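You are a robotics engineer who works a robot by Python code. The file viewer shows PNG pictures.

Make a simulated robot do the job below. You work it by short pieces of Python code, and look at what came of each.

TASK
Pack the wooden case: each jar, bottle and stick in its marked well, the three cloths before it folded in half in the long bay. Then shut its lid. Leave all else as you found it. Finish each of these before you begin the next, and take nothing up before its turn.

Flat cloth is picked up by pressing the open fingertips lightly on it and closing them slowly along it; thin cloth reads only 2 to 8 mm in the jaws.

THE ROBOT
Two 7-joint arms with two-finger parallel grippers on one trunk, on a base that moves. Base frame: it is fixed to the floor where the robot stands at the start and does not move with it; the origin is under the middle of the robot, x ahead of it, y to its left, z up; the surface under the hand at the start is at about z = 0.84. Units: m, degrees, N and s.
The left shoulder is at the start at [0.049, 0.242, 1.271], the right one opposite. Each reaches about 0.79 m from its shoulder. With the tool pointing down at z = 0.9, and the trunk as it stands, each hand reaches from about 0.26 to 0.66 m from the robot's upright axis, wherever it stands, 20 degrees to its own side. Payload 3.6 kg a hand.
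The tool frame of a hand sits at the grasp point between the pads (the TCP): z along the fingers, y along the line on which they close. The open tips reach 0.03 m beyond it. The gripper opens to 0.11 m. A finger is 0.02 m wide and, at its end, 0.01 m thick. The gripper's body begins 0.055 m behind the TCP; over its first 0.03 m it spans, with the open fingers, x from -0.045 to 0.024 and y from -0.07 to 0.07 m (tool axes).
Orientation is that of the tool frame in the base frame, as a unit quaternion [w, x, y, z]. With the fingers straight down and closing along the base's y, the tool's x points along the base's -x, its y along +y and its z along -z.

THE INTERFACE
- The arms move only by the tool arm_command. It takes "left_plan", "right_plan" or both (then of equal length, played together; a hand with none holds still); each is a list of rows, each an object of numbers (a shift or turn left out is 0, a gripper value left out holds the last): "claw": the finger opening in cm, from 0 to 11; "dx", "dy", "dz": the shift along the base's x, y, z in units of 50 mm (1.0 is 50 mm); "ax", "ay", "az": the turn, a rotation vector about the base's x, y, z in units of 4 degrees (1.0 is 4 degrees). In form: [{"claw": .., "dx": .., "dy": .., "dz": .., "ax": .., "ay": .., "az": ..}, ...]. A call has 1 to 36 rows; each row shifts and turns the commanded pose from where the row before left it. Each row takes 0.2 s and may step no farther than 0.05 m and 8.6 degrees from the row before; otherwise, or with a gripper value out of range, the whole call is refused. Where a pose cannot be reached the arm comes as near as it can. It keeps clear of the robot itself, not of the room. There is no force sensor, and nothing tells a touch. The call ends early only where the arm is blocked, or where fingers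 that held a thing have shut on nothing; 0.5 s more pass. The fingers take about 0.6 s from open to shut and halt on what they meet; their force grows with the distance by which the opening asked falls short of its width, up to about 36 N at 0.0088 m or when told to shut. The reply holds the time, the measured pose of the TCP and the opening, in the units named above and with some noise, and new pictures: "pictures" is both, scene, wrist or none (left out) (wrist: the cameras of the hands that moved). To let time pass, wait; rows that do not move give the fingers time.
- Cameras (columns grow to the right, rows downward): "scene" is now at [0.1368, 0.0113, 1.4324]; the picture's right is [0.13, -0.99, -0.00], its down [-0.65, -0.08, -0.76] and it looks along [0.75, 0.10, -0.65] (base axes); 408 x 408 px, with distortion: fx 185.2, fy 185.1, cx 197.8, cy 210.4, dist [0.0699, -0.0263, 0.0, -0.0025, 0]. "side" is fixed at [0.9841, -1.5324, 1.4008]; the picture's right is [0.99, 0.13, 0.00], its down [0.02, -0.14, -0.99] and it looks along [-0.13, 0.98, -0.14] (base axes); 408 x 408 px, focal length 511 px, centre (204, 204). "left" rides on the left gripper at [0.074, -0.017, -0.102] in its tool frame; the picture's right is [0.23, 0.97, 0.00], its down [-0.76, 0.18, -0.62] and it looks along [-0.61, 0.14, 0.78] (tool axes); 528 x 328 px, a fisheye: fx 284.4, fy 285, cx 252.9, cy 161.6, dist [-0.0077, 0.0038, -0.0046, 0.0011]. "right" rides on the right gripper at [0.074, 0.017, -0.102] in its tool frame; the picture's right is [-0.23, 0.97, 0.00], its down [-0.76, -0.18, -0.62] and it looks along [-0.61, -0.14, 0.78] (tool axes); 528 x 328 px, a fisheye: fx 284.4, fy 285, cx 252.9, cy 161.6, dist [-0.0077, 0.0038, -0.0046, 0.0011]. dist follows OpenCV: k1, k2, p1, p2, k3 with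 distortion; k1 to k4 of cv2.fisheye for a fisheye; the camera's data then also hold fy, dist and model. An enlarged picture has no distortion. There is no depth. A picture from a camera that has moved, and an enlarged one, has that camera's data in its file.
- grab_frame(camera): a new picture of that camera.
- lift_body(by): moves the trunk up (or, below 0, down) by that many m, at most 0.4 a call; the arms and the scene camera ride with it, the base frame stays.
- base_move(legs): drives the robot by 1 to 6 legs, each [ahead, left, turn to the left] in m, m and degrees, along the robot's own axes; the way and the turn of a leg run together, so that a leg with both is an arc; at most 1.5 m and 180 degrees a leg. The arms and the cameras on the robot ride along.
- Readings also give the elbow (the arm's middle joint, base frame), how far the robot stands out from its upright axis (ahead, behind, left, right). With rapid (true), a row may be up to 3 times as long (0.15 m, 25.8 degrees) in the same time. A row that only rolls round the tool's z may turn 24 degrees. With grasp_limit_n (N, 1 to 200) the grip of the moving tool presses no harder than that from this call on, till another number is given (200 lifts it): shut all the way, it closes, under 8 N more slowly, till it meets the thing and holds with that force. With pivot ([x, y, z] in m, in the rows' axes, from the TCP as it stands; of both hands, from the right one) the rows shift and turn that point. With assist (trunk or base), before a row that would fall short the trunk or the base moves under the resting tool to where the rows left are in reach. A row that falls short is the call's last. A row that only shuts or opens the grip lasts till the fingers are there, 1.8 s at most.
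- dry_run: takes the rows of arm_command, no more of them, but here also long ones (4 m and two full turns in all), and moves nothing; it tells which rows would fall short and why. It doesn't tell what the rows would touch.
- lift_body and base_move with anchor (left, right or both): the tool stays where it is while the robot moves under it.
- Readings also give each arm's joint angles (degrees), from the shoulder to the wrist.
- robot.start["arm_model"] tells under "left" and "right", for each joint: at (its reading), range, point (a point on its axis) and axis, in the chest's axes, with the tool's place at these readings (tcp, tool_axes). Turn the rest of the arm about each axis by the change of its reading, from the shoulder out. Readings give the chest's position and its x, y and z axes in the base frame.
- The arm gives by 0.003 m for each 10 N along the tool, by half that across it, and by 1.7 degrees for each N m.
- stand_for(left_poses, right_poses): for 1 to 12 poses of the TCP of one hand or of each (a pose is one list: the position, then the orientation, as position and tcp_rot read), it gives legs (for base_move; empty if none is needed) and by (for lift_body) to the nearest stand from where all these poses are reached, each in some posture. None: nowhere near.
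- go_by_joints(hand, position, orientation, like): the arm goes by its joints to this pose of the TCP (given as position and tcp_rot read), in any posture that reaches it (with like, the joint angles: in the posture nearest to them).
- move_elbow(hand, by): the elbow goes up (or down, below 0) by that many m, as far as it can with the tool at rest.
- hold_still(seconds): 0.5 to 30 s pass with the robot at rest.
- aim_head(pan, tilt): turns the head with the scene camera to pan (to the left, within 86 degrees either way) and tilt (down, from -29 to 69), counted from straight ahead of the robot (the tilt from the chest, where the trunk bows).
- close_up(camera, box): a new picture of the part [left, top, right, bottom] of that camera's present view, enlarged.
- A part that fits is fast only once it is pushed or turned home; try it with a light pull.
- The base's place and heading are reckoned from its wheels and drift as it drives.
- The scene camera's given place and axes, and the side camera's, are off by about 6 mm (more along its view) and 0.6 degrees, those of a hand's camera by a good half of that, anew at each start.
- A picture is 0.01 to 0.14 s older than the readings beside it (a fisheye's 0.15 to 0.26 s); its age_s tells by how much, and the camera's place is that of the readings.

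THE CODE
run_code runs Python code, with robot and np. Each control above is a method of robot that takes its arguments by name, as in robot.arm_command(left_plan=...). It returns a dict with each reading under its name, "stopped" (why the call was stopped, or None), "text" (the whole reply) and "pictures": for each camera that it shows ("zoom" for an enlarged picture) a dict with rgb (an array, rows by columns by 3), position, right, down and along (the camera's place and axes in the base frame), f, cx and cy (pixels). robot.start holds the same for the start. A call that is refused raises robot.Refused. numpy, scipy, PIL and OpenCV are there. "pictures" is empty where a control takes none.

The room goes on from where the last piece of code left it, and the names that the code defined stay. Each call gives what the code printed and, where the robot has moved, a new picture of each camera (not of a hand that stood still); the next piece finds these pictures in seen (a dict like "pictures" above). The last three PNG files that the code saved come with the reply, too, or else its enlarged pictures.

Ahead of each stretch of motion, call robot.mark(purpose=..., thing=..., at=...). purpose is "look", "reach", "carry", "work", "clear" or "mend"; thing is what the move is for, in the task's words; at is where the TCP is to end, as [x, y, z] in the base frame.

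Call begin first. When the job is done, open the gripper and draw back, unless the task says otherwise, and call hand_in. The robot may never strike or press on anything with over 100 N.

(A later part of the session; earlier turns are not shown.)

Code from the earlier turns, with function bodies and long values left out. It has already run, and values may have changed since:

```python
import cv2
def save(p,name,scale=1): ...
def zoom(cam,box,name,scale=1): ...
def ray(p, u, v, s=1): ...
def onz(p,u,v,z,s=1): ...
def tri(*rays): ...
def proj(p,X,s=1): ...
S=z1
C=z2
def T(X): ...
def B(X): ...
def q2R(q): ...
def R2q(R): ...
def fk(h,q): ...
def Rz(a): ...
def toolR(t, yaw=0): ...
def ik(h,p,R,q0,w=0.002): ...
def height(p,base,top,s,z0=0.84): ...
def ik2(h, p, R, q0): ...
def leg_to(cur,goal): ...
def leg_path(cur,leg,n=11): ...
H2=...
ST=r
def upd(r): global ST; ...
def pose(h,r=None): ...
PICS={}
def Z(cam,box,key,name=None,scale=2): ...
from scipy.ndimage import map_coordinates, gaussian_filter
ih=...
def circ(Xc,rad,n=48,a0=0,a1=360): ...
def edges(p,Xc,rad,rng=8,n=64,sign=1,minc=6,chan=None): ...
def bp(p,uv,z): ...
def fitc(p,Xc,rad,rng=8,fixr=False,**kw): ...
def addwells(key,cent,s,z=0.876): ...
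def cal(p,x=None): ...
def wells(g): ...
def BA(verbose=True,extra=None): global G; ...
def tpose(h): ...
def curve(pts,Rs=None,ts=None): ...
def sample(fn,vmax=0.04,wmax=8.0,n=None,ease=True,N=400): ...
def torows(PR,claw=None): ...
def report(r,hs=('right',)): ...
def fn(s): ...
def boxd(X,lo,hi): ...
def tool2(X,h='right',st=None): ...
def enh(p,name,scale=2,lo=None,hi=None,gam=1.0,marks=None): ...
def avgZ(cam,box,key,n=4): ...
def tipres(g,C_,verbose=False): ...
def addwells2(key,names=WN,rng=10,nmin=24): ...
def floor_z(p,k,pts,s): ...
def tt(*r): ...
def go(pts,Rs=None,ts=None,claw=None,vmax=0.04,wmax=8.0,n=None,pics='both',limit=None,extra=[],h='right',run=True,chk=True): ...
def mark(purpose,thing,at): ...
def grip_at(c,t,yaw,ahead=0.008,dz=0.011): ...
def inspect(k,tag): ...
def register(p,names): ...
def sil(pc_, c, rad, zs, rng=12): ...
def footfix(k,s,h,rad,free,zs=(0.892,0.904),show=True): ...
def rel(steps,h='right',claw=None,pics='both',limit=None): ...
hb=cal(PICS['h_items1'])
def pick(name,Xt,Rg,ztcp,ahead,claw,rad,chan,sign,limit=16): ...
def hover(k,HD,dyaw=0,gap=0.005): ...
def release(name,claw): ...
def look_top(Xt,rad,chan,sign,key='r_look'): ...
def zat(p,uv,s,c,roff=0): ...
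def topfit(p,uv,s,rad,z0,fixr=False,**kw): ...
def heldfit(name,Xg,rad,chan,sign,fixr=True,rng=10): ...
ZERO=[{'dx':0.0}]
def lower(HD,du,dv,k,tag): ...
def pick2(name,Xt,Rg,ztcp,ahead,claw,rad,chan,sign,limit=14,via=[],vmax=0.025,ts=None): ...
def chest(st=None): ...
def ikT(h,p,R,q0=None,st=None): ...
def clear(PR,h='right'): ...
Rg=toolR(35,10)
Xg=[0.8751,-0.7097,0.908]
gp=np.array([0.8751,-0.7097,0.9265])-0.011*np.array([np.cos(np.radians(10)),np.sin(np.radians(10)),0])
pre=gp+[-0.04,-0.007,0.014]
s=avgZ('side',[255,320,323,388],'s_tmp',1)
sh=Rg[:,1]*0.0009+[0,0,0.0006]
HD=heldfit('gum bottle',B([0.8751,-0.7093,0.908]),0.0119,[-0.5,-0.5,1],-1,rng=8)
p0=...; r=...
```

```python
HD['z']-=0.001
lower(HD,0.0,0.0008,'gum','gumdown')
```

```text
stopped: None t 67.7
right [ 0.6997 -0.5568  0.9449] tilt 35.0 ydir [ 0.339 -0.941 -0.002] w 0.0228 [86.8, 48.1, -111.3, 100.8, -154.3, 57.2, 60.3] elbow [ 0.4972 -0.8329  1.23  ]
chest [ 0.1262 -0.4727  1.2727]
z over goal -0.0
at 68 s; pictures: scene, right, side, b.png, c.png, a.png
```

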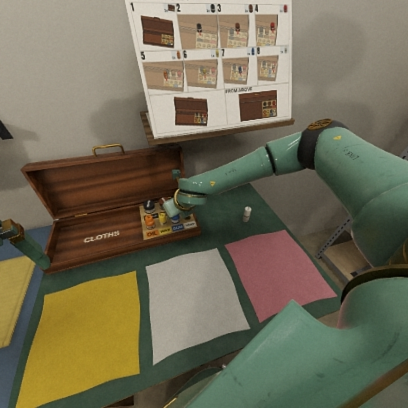

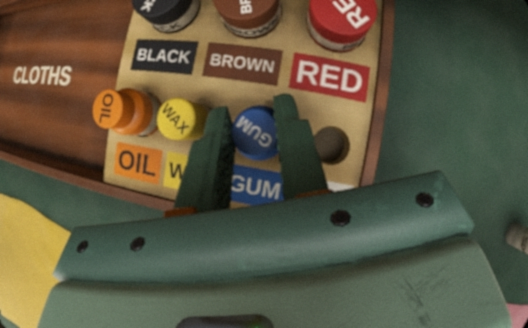

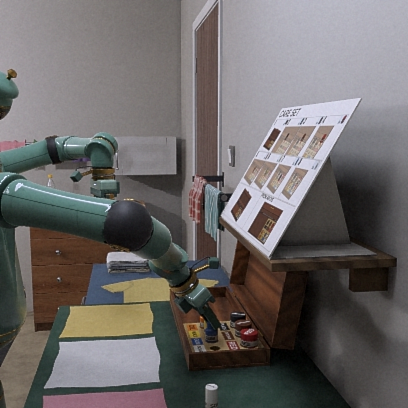

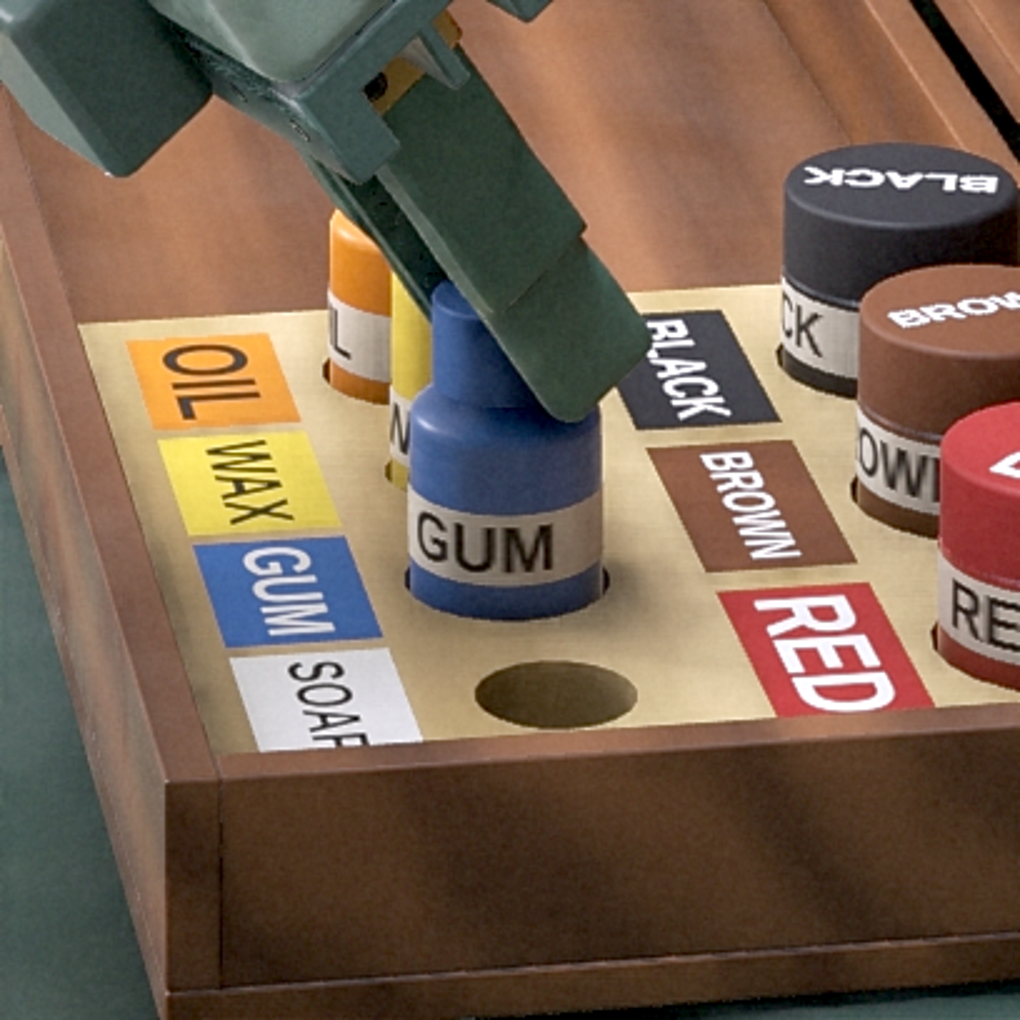

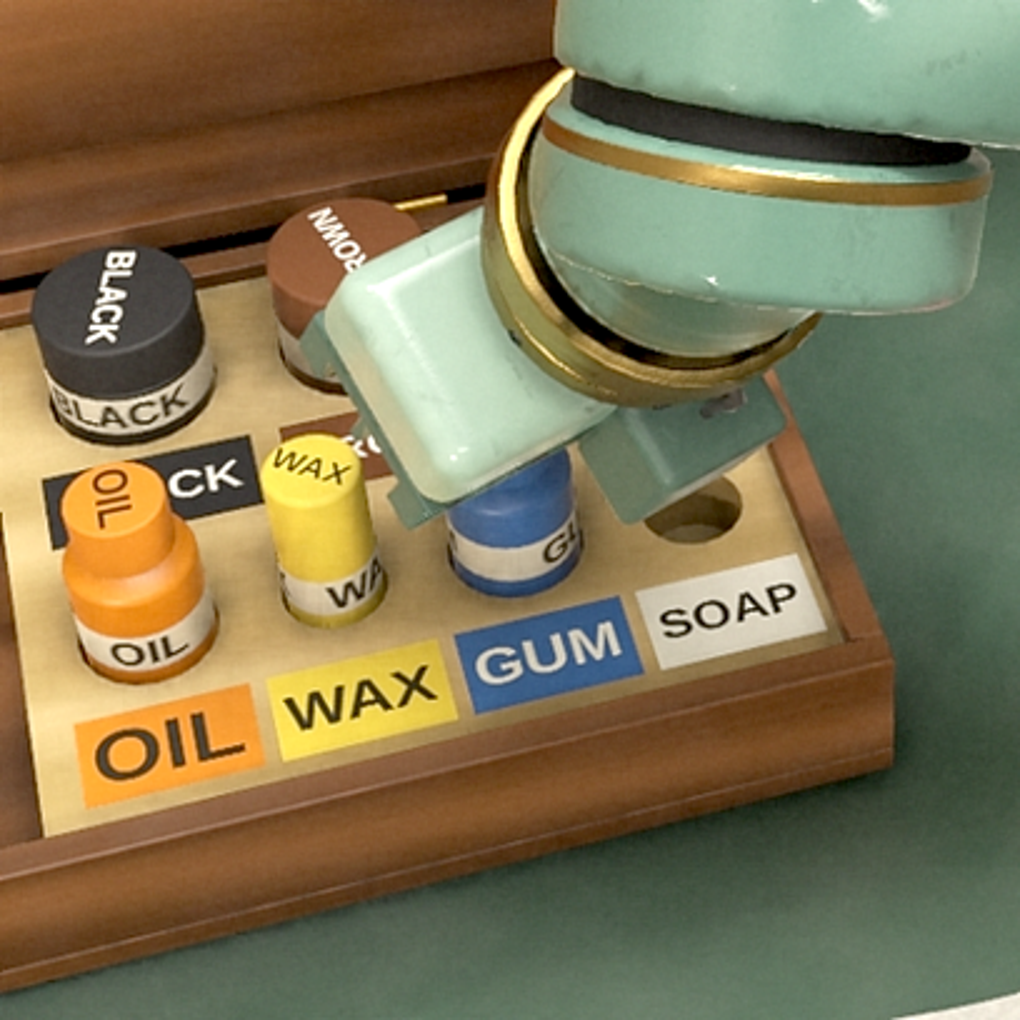

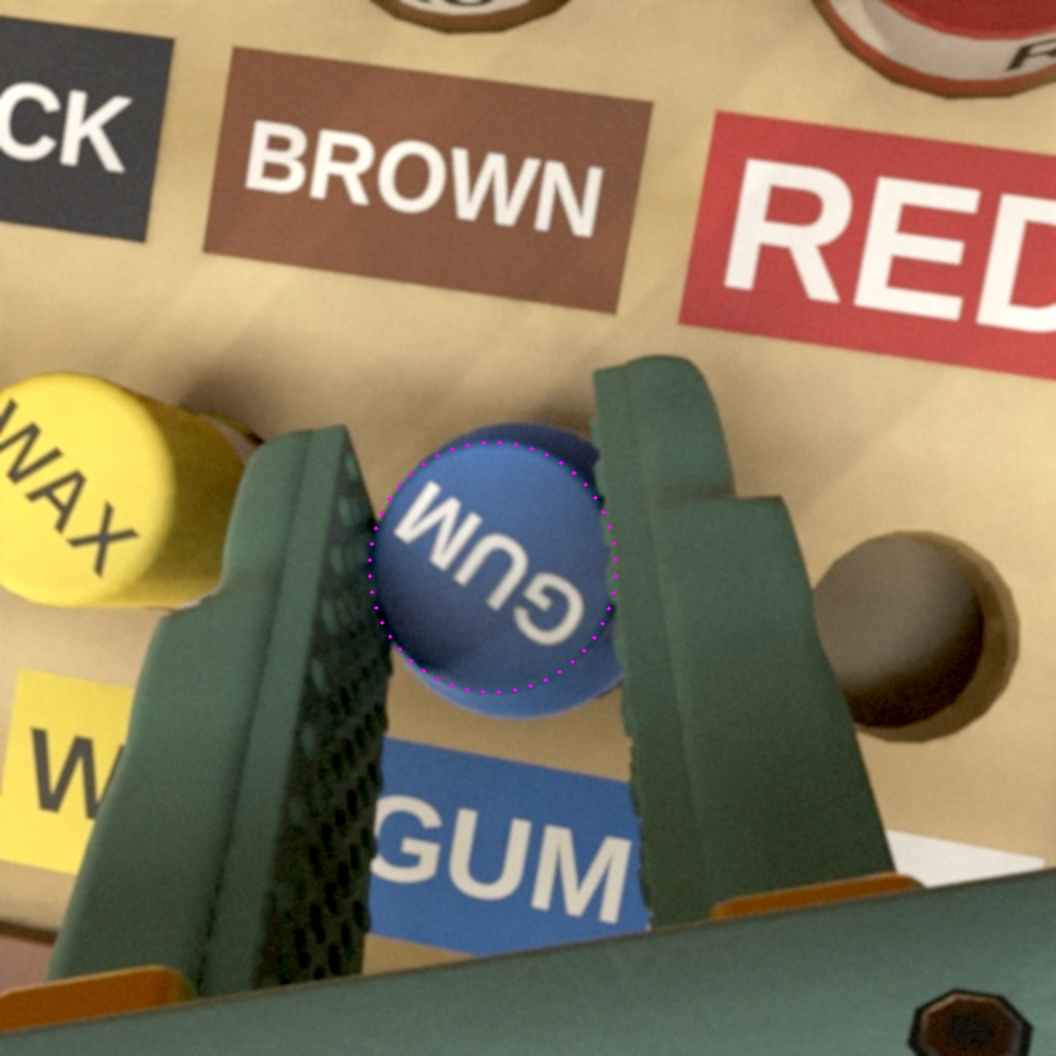

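```python
release('gum bottle',3.1)
Rg=toolR(25,20); Xs=T(onz(hb,*ih['soap'],0.904,2.5)); print(Xs)
gp=grip_at([Xs[0],Xs[1]-0.001,0.9045],25,20,0.007,0.016); pre=gp-Rg[:,2]*0.035
p0=tpose('right')[0]
mark('reach','soap stick',gp)
r=go([p0+[-0.012,-0.004,0.026],[0.665,-0.67,0.975],[0.642,-0.815,0.966],pre],Rg,claw=lambda s:4.0 if s>0.3 else None,extra=ZERO*2)
if r:
    Xt=look_top([Xs[0],Xs[1],0.9025],0.012,[1/3,1/3,1/3],-1)
```

```text
stopped: None t 68.5
right [ 0.6995 -0.5571  0.9448] tilt 35.0 ydir [ 0.339 -0.941 -0.002] w 0.0308 [86.8, 48.2, -111.3, 100.8, -154.3, 57.1, 60.3] elbow [ 0.4971 -0.834   1.2299]
chest [ 0.1261 -0.4726  1.2727]
[ 0.6585 -0.8298  0.904 ]
rows 12 clear [0.04  0.095 0.111]
stopped: None t 71.0
right [ 0.6376 -0.8382  0.952 ] tilt 25.29 ydir [ 0.348 -0.937  0.005] w 0.0398 [94.1, 90.6, -117.2, 105.8, -120.3, 45.6, 9.2] elbow [ 0.334  -0.9879  1.2568]
chest [ 0.1263 -0.4727  1.272 ]
top [ 0.6581 -0.8304  0.9018] n 62 rms 0.09 in tool mm [-1.62 -0.43 54.8 ] rel table mm [ 20.5    7.82 -50.24]
at 71 s; pictures: scene, right, side, a.png
```

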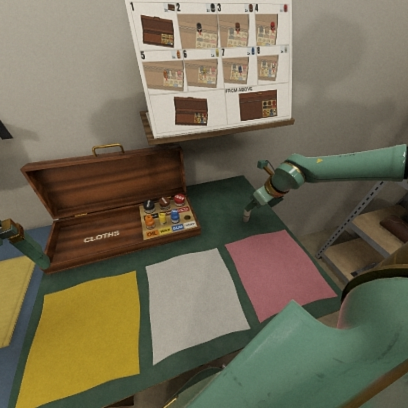

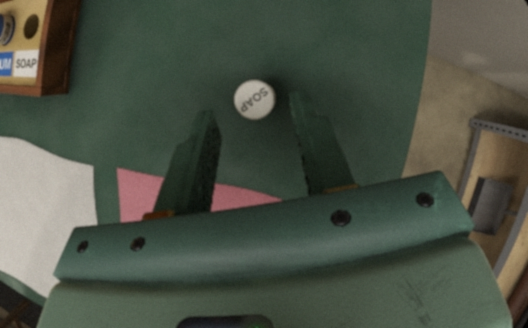

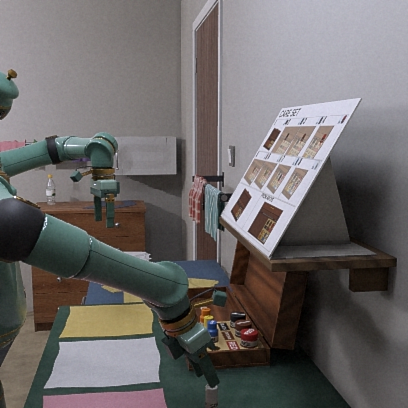

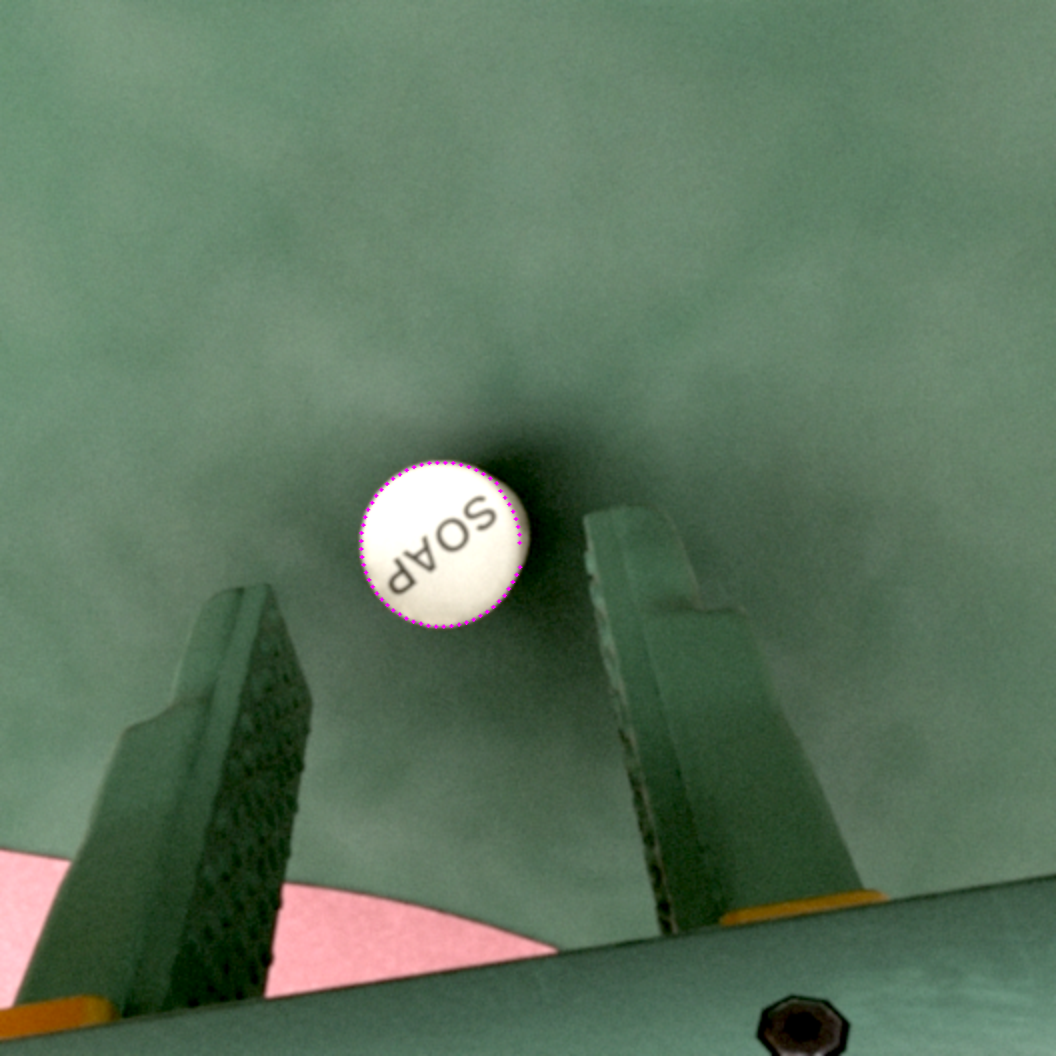

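```python
HD=pick2('soap stick',[Xt[0],Xt[1],0.9035],Rg,0.9205,0.007,3.4,0.0119,[1/3,1/3,1/3],-1)
if HD:
    BIAS=np.array([-0.0007,0.0012,0])
    hov,Rw=hover('soap',HD,-2); print(hov)
    mark('carry','soap stick',hov-[0,0,0.025])
    p0=tpose('right')[0]
    r=go([p0+[0.003,0.010,0.03],[0.675,-0.73,0.975],[0.697,-0.635,0.976],hov],Rw,vmax=0.042,extra=ZERO)
    if r:
        a,b,s_,h_=inspect('soap','soaphov')
        dx,mk=footfix('soap',s_,h_,0.012,[],zs=(0.887,0.895))
```

```text
rows 5 clear [0.073 0.119 0.178]
stopped: None t 72.1
right [ 0.6514 -0.8323  0.9207] tilt 24.83 ydir [ 0.338 -0.941 -0.   ] w 0.0329 [90.2, 84.5, -118.9, 99.9, -118.5, 39.1, 13.5] elbow [ 0.3629 -0.9747  1.252 ]
chest [ 0.1262 -0.4728  1.272 ]
top [ 0.6583 -0.8302  0.9035] n 53 rms 0.12 in tool mm [-0.68  0.39 18.64] rel table mm [  6.91   2.08 -17.2 ]
stopped: None t 73.1
right [ 0.6514 -0.832   0.921 ] tilt 24.87 ydir [ 0.339 -0.941 -0.002] w 0.0228 [90.1, 84.6, -118.8, 100.0, -118.7, 39.1, 13.7] elbow [ 0.3629 -0.9747  1.252 ]
chest [ 0.1264 -0.4727  1.272 ]
top [ 0.6579 -0.8294  0.9035] n 47 rms 0.12 in tool mm [-1.05 -0.21 18.8 ] rel table mm [  6.46   2.59 -17.5 ]
[ 0.701  -0.6016  0.9643]
rows 9 clear [0.027 0.058 0.116]
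stopped: None t 75.5
right [ 0.7008 -0.6017  0.9641] tilt 24.7 ydir [ 0.306 -0.952 -0.   ] w 0.0228 [94.2, 52.3, -114.1, 99.3, -134.1, 59.8, 44.2] elbow [ 0.4902 -0.8527  1.2571]
chest [ 0.1267 -0.4727  1.2717]
no reg
   side L [-0.44 -0.43 -0.43 -0.44 -0.28 -0.22 -0.22] R [-0.39 -0.39 -0.37 -0.36 -0.34 -0.35 -0.36]
no reg
   scene L [-0.97 -0.91 -0.82 -0.75 -0.71 -0.73 -0.76] R [-0.44 -0.45 -0.5  -0.49 -0.47 -0.4  -0.38]
item minus well (u,v) mm [ 0.27 -0.68]
at 76 s; pictures: scene, right, side, a.png, b.png, c.png
```

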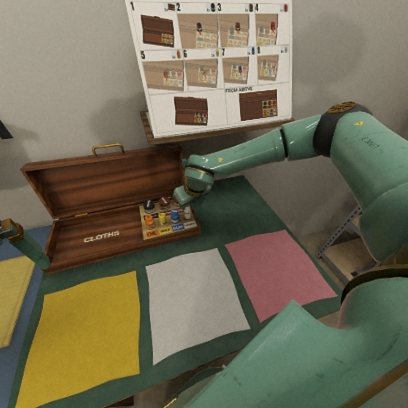

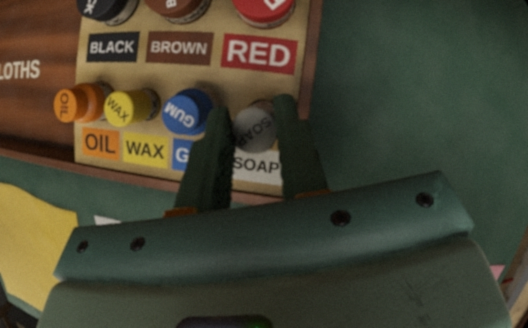

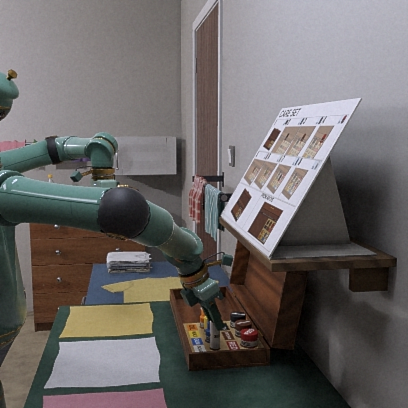

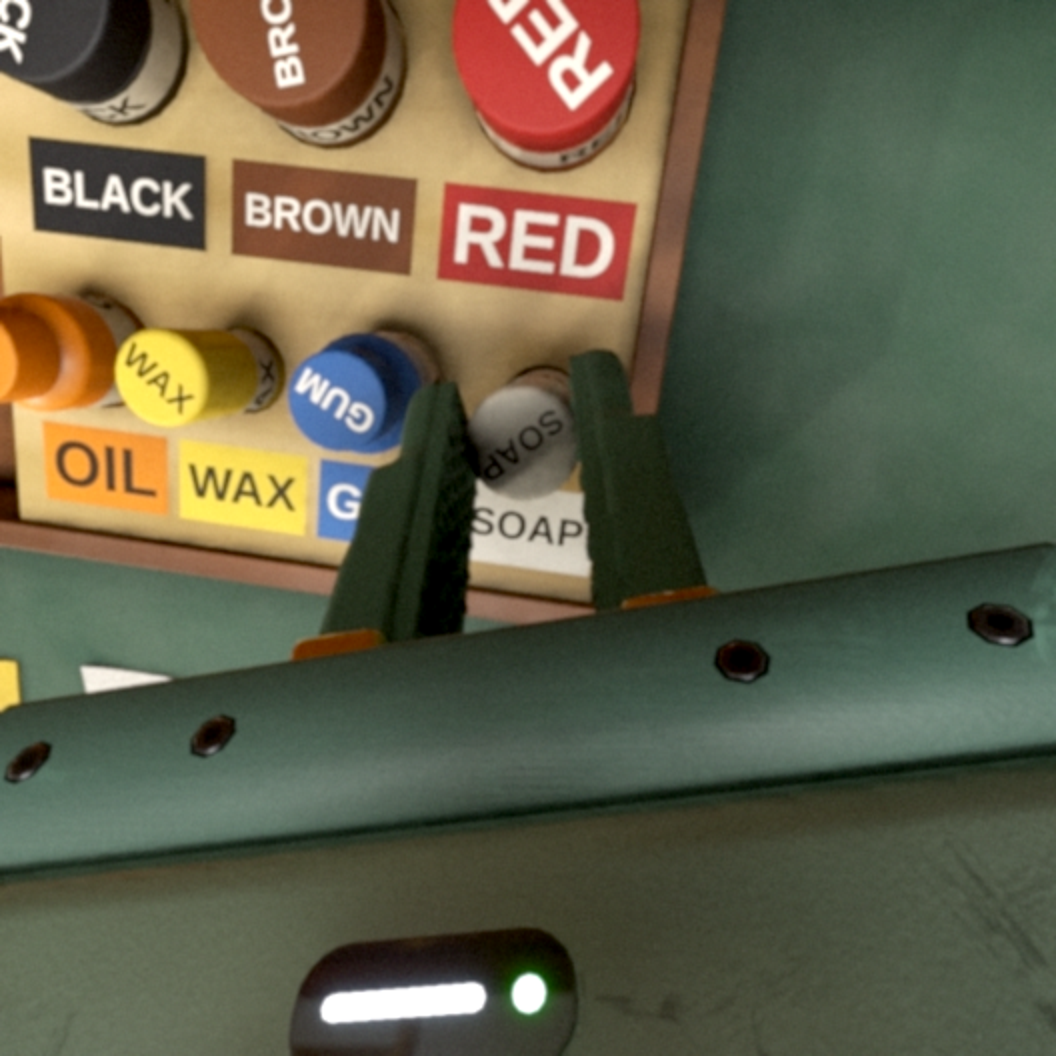

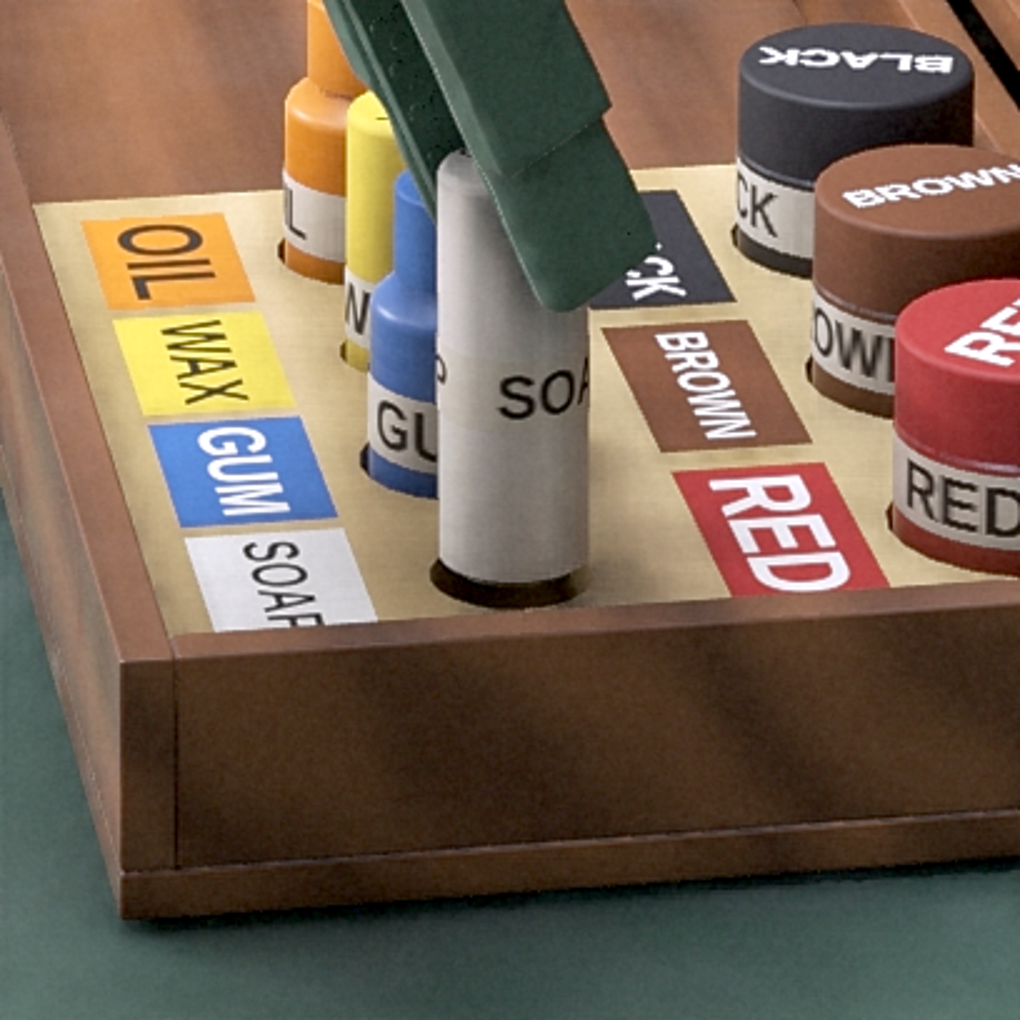

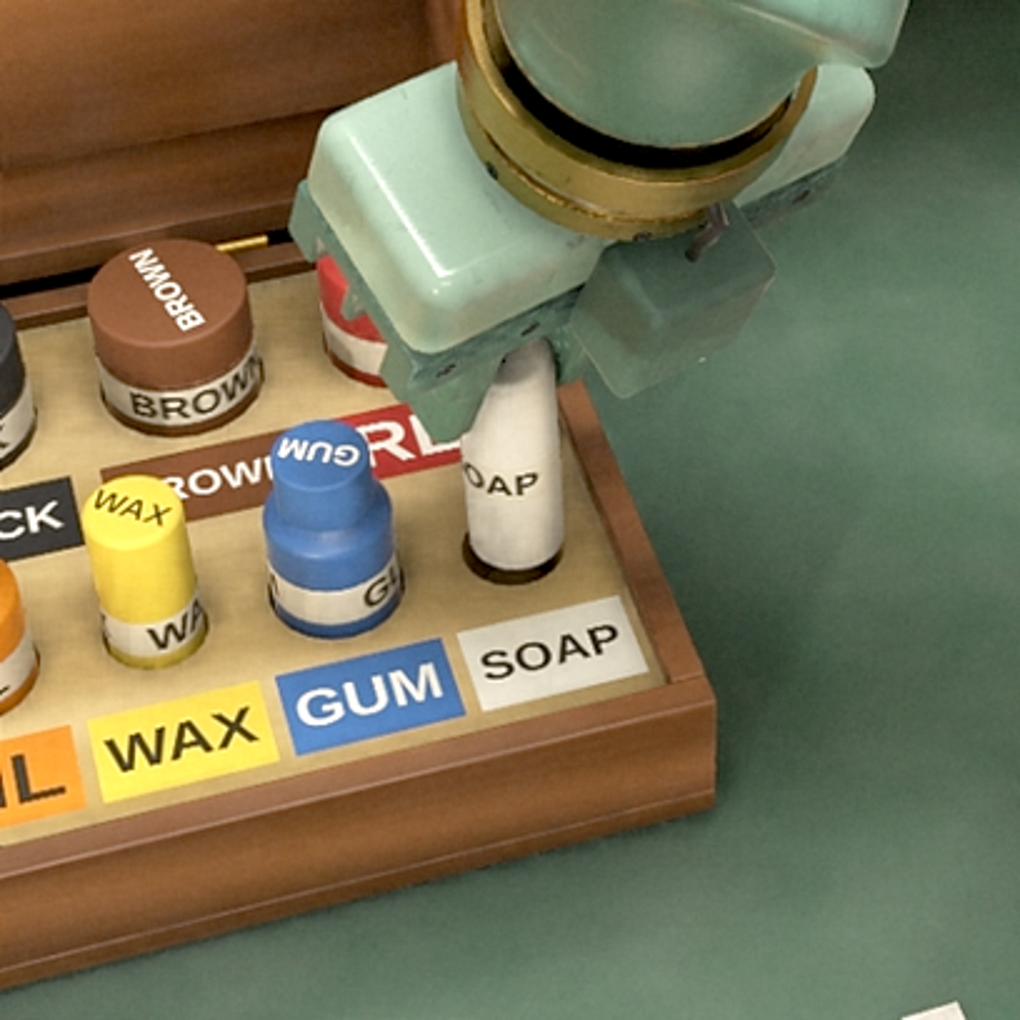

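```python
lower(HD,-0.0002,0.0008,'soap','soapdown')
```

```text
stopped: None t 77.2
right [ 0.7011 -0.6014  0.9393] tilt 24.8 ydir [ 0.305 -0.952  0.   ] w 0.0228 [90.6, 51.1, -113.8, 96.9, -135.8, 57.2, 46.1] elbow [ 0.4919 -0.8468  1.2431]
chest [ 0.1267 -0.4729  1.2717]
z over goal -0.2
at 77 s; pictures: scene, right, side, b.png, c.png, a.png
```

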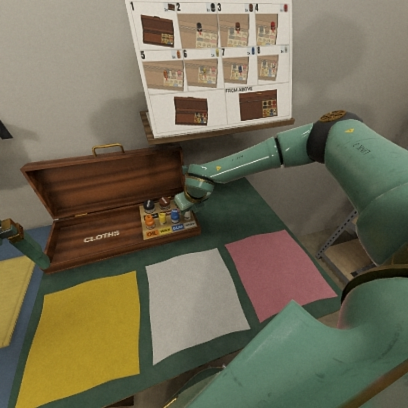

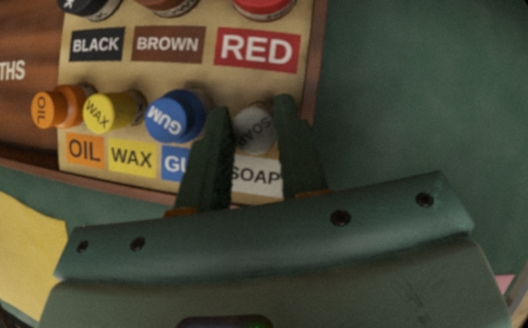

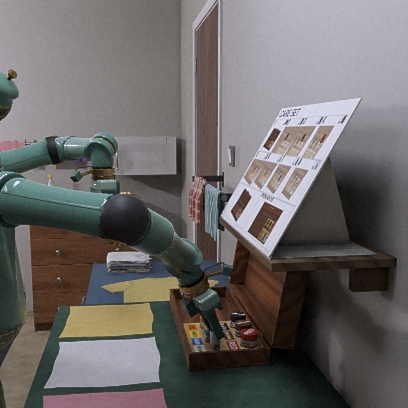

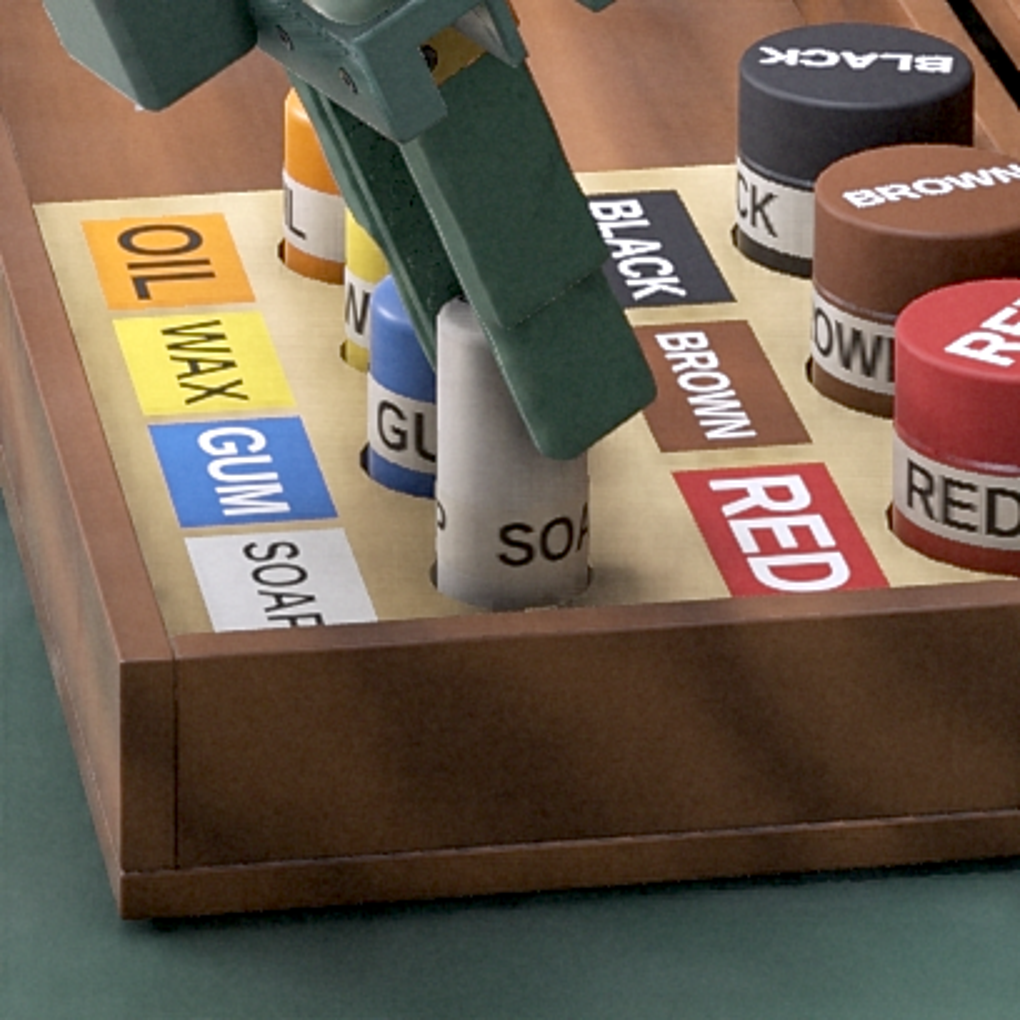

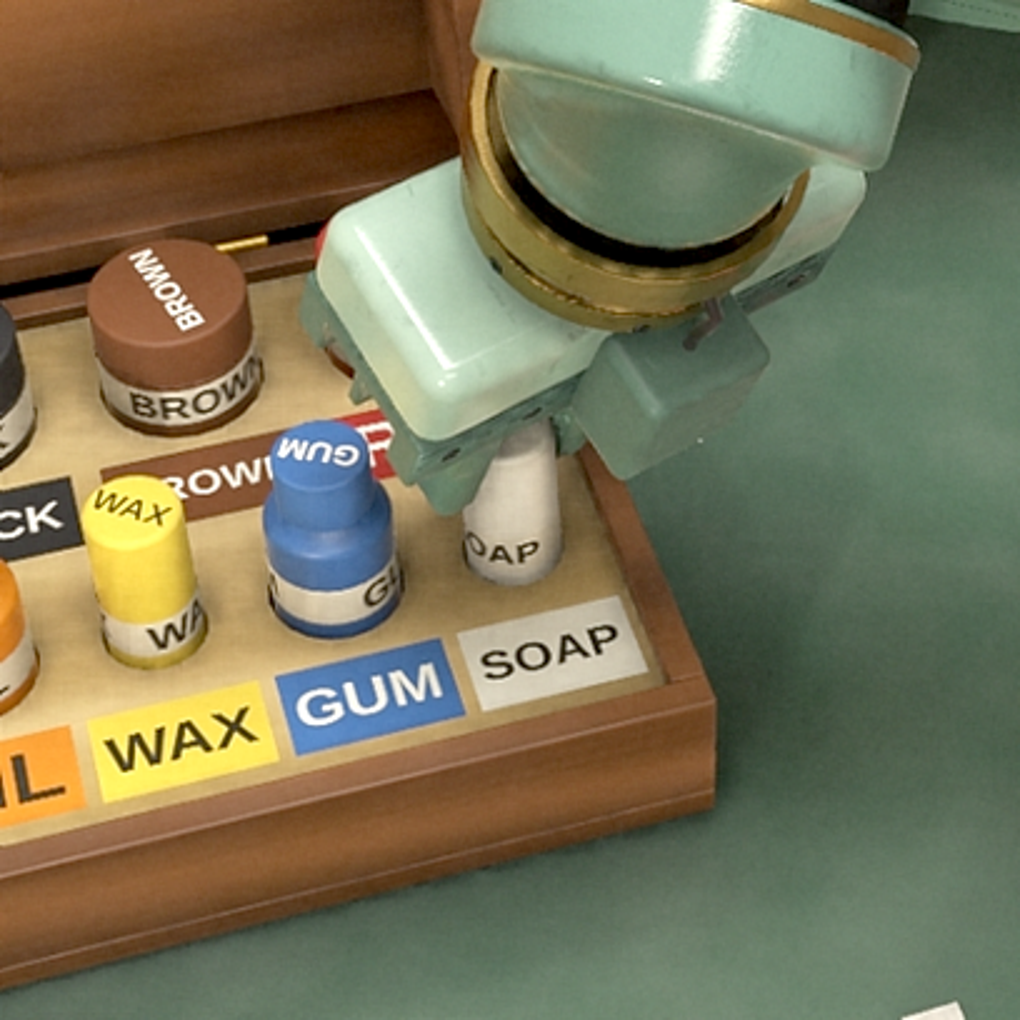

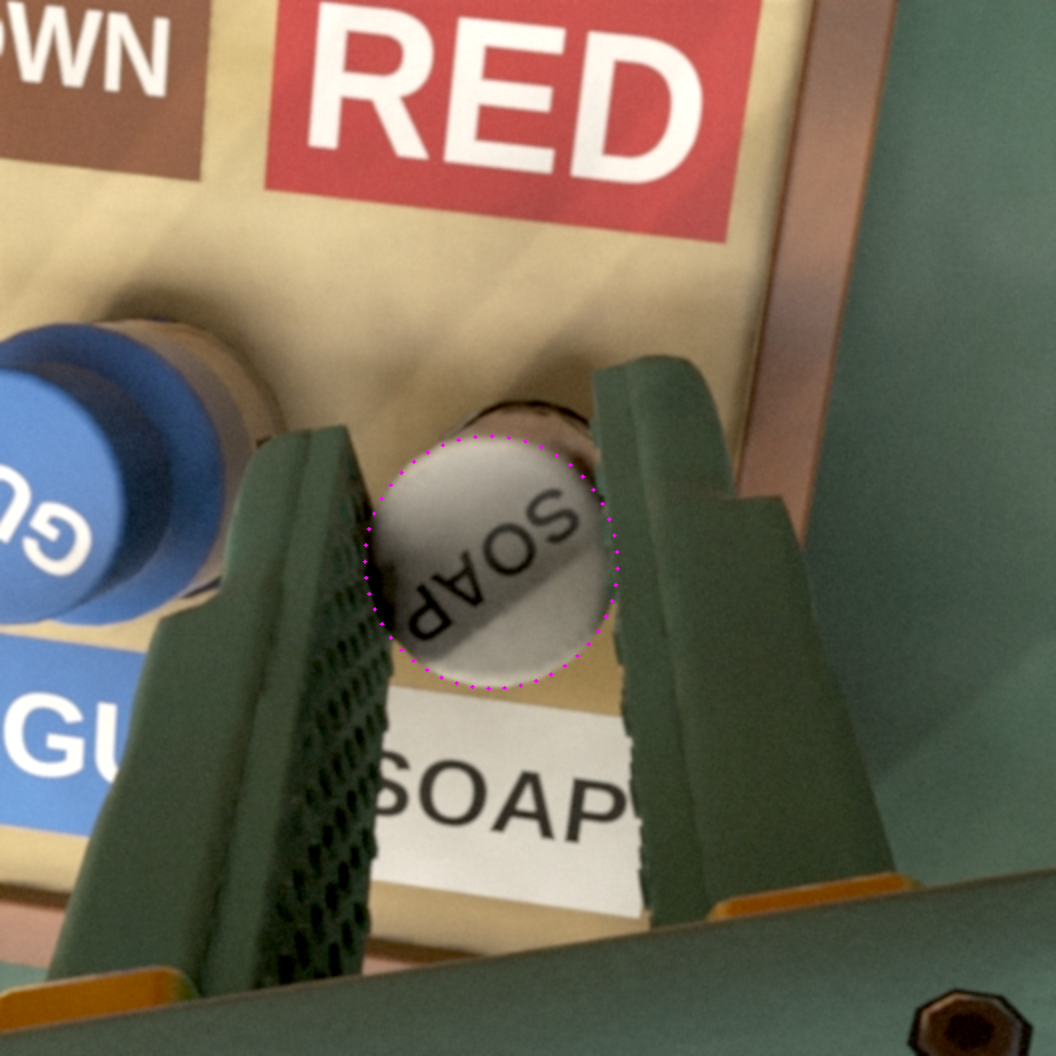

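```python
hy=avgZ('scene',[0,240,168,408],'h_yellow',2); enh(hy,'a.png',2.5,gam=0.8)
hw_=avgZ('scene',[135,215,345,375],'h_wp',2); enh(hw_,'b.png',2.5,gam=0.8)
hbay=avgZ('scene',[10,130,170,290],'h_bay',2); enh(hbay,'c.png',2.5,gam=0.7)
```

```text
at 77 s; pictures: a.png, b.png, c.png
```

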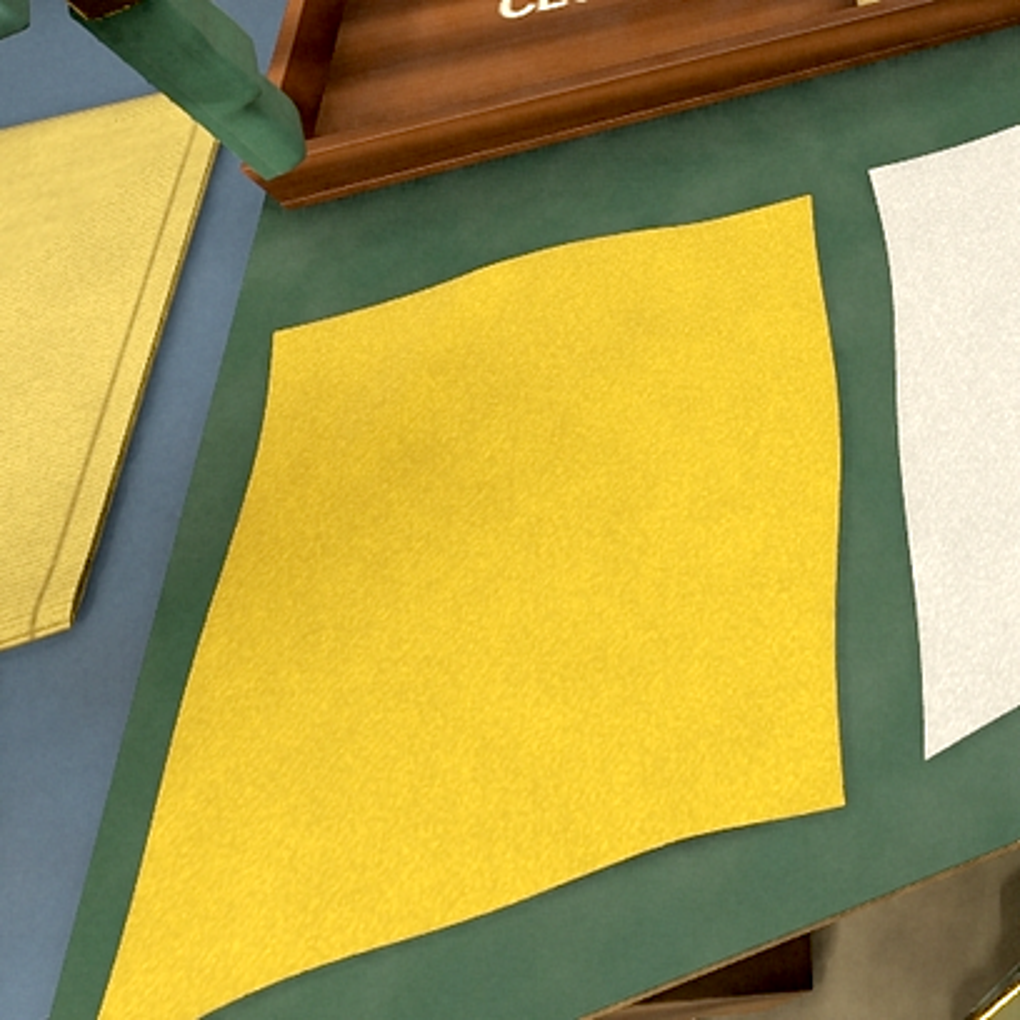

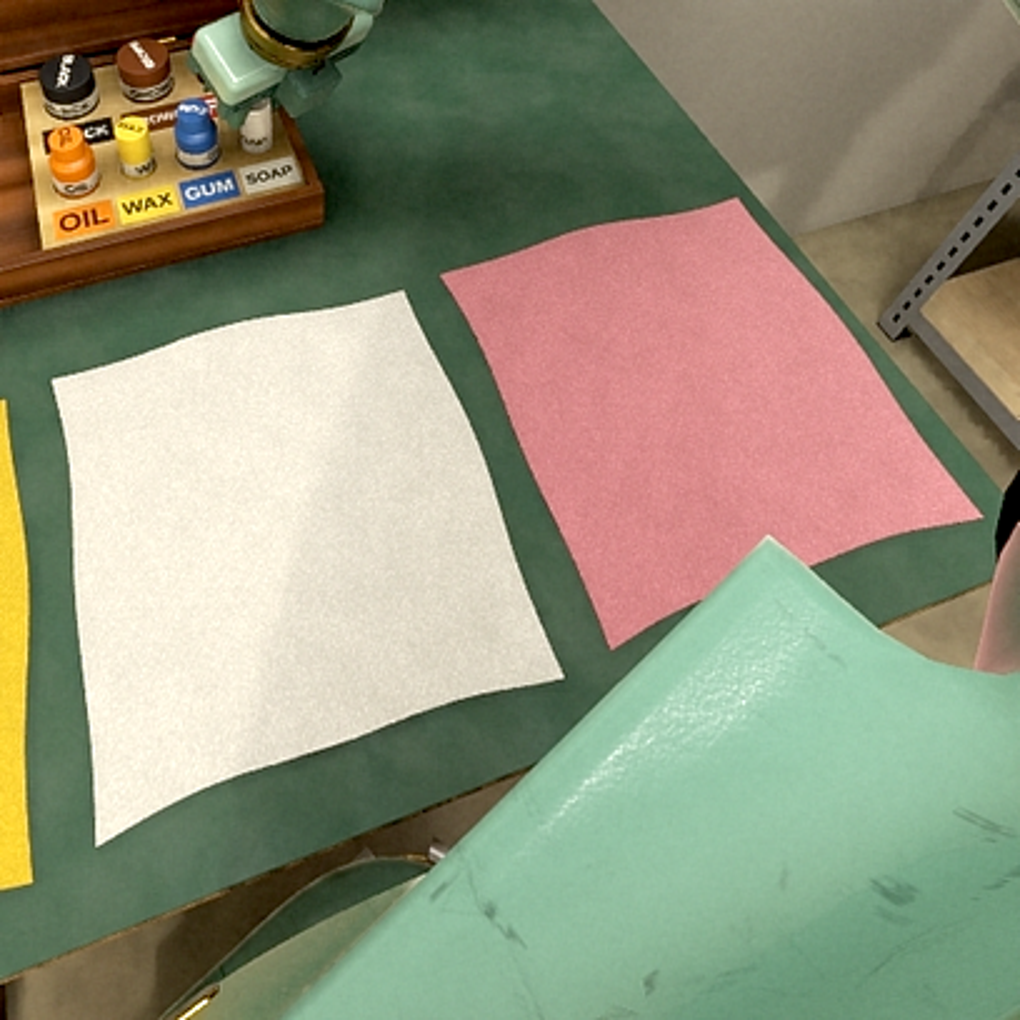

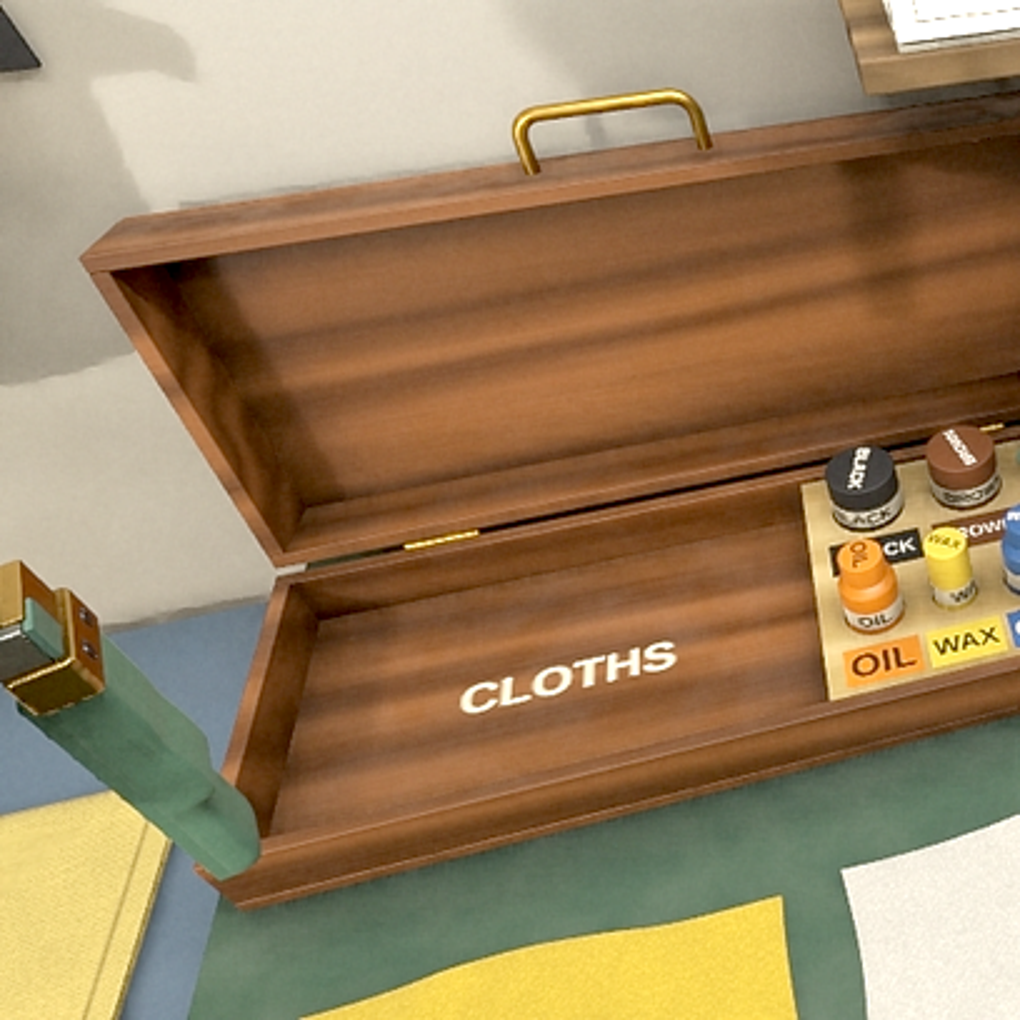

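```python
def outline(p,maskfn,z=0.843):
    pc_=cal(p); im=gaussian_filter(np.asarray(p['rgb'],float),(0.7,0.7,0))
    m=maskfn(im).astype('uint8')
    n,lab,stt,cen=cv2.connectedComponentsWithStats(m)
    return lab,stt,pc_
def TZ(p,pts,z,s=2.5): return np.array([T(onz(cal(p),*q,z,s)) for q in pts])
print('yellow',TZ(hy,[(273,332),(540,250),(811,195),(841,470),(845,805),(540,895),(235,540)],0.843))
print('yellow H2',TZ(H2,[(110,739),(340,678),(349,934)],0.843))
print('white',TZ(hw_,[(52,381),(230,324),(405,291),(487,465),(564,679),(335,737),(97,847),(75,590)],0.843))
print('pink',TZ(hw_,[(441,274),(590,228),(738,198),(860,342),(982,518),(820,562),(611,650),(520,450)],0.843))
print('bay rim',TZ(hbay,[(292,588),(800,478)],0.8836),'floor',TZ(hbay,[(319,619),(272,832)],0.848))
print('insert',TZ(hbay,[(802,484),(830,700)],0.8793),'front inner',TZ(hbay,[(262,839),(700,725)],0.8836),'outer FL',TZ(hbay,[(195,868)],0.8836),TZ(hbay,[(241,909)],0.841))
print('floor BL',tt(ray(cal(hbay),319,619,2.5),ray(cal(PICS['s_oilhov']),804,135,2.5)))
print('rim BL',tt(ray(cal(hbay),276,577,2.5),ray(cal(S),351,266,2)))
print('table front',TZ(hy,[(590,1017),(1019,842)],0.841),TZ(hw_,[(10,978),(990,584)],0.841),'right',TZ(hw_,[(600,5),(1000,492)],0.841),'left',TZ(hy,[(265,200),(50,1015)],0.841))
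print('handle',tt(ray(cal(hbay),519,125,2.5),ray(cal(C),325,147,2)),tt(ray(cal(hbay),533,171,2.5),ray(cal(C),323,174,2)),tt(ray(cal(hbay),705,146,2.5),ray(cal(C),428,166,2)),tt(ray(cal(hbay),605,104,2.5),ray(cal(C),378,132,2)))
print('lid TL rim',tt(ray(cal(hbay),80,260,2.5),ray(cal(C),76,208,2)),'lid TL back',tt(ray(cal(hbay),127,217,2.5),ray(cal(C),66,190,2)))
print('lid BL rim',tt(ray(cal(hbay),276,566,2.5),ray(cal(S),360,257,2)))
print('robot',T(list(ST['robot x, y, heading'][:2])+[0]),ST['robot x, y, heading'][2]-17,ST['stands out'])
print(tpose('left'))
```

```text
yellow [[ 0.5779 -0.14    0.843 ]
 [ 0.582  -0.2583  0.843 ]
 [ 0.5704 -0.39    0.843 ]
 [ 0.4345 -0.3915  0.843 ]
 [ 0.3192 -0.3813  0.843 ]
 [ 0.3276 -0.275   0.843 ]
 [ 0.4859 -0.144   0.843 ]]
yellow H2 [[ 0.5779 -0.1393  0.843 ]
 [ 0.5695 -0.3904  0.843 ]
 [ 0.3195 -0.3812  0.843 ]]
white [[ 0.5747 -0.4204  0.843 ]
 [ 0.5802 -0.5436  0.843 ]
 [ 0.5677 -0.6696  0.843 ]
 [ 0.4348 -0.6706  0.843 ]
 [ 0.3172 -0.6595  0.843 ]
 [ 0.33   -0.535   0.843 ]
 [ 0.3232 -0.4121  0.843 ]
 [ 0.441  -0.4175  0.843 ]]
pink [[ 0.5731 -0.7     0.843 ]
 [ 0.5766 -0.8242  0.843 ]
 [ 0.5669 -0.9489  0.843 ]
 [ 0.4341 -0.9507  0.843 ]
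 [ 0.3153 -0.9371  0.843 ]
 [ 0.3243 -0.8287  0.843 ]
 [ 0.3216 -0.6905  0.843 ]
 [ 0.4371 -0.6945  0.843 ]]
bay rim [[ 0.8275 -0.1442  0.8836]
 [ 0.8305 -0.4324  0.8836]] floor [[ 0.8351 -0.1405  0.848 ]
 [ 0.685  -0.1419  0.848 ]]
insert [[ 0.8294 -0.4325  0.8793]
 [ 0.6556 -0.4307  0.8793]] front inner [[ 0.6538 -0.1604  0.8836]
 [ 0.657  -0.3649  0.8836]] outer FL [[ 0.6466 -0.1332  0.8836]] [[ 0.6476 -0.1312  0.841 ]]
floor BL (array([ 0.8314, -0.1425,  0.8502]), array([0.001, 0.001]))
rim BL (array([ 0.8389, -0.1339,  0.883 ]), array([0.001, 0.001]))
table front [[ 0.29   -0.2925  0.841 ]
 [ 0.2894 -0.4406  0.841 ]] [[ 0.2896 -0.3678  0.841 ]
 [ 0.2851 -0.914   0.841 ]] right [[ 0.8111 -0.9703  0.841 ]
 [ 0.3245 -0.9614  0.841 ]] left [[ 0.6557 -0.1197  0.841 ]
 [ 0.3467 -0.1174  0.841 ]]
handle (array([ 0.9069, -0.3418,  1.0986]), array([0.0005, 0.0005])) (array([ 0.8998, -0.3409,  1.0778]), array([0.0013, 0.0013])) (array([ 0.9007, -0.4299,  1.0771]), array([0.0014, 0.0014])) (array([ 0.91  , -0.386 ,  1.1041]), array([0.0014, 0.0014]))
lid TL rim (array([ 0.8721, -0.1375,  1.0796]), array([0.0003, 0.0003])) lid TL back (array([ 0.9288, -0.1383,  1.0696]), array([0.0001, 0.0001]))
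lid BL rim (array([ 0.8444, -0.135 ,  0.8885]), array([0.0006, 0.0006]))
robot [ 0.0969 -0.4816  0.    ] 17.700000000000003 [0.58, 0.3, 0.45, 0.54]
(array([ 0.4405, -0.2525,  1.1589]), array([[-0.9508, -0.31  ,  0.0021],
       [-0.31  ,  0.9507, -0.01  ],
       [ 0.0011, -0.0101, -0.9999]]))
at 77 s; pictures: none, as the robot has not moved
```

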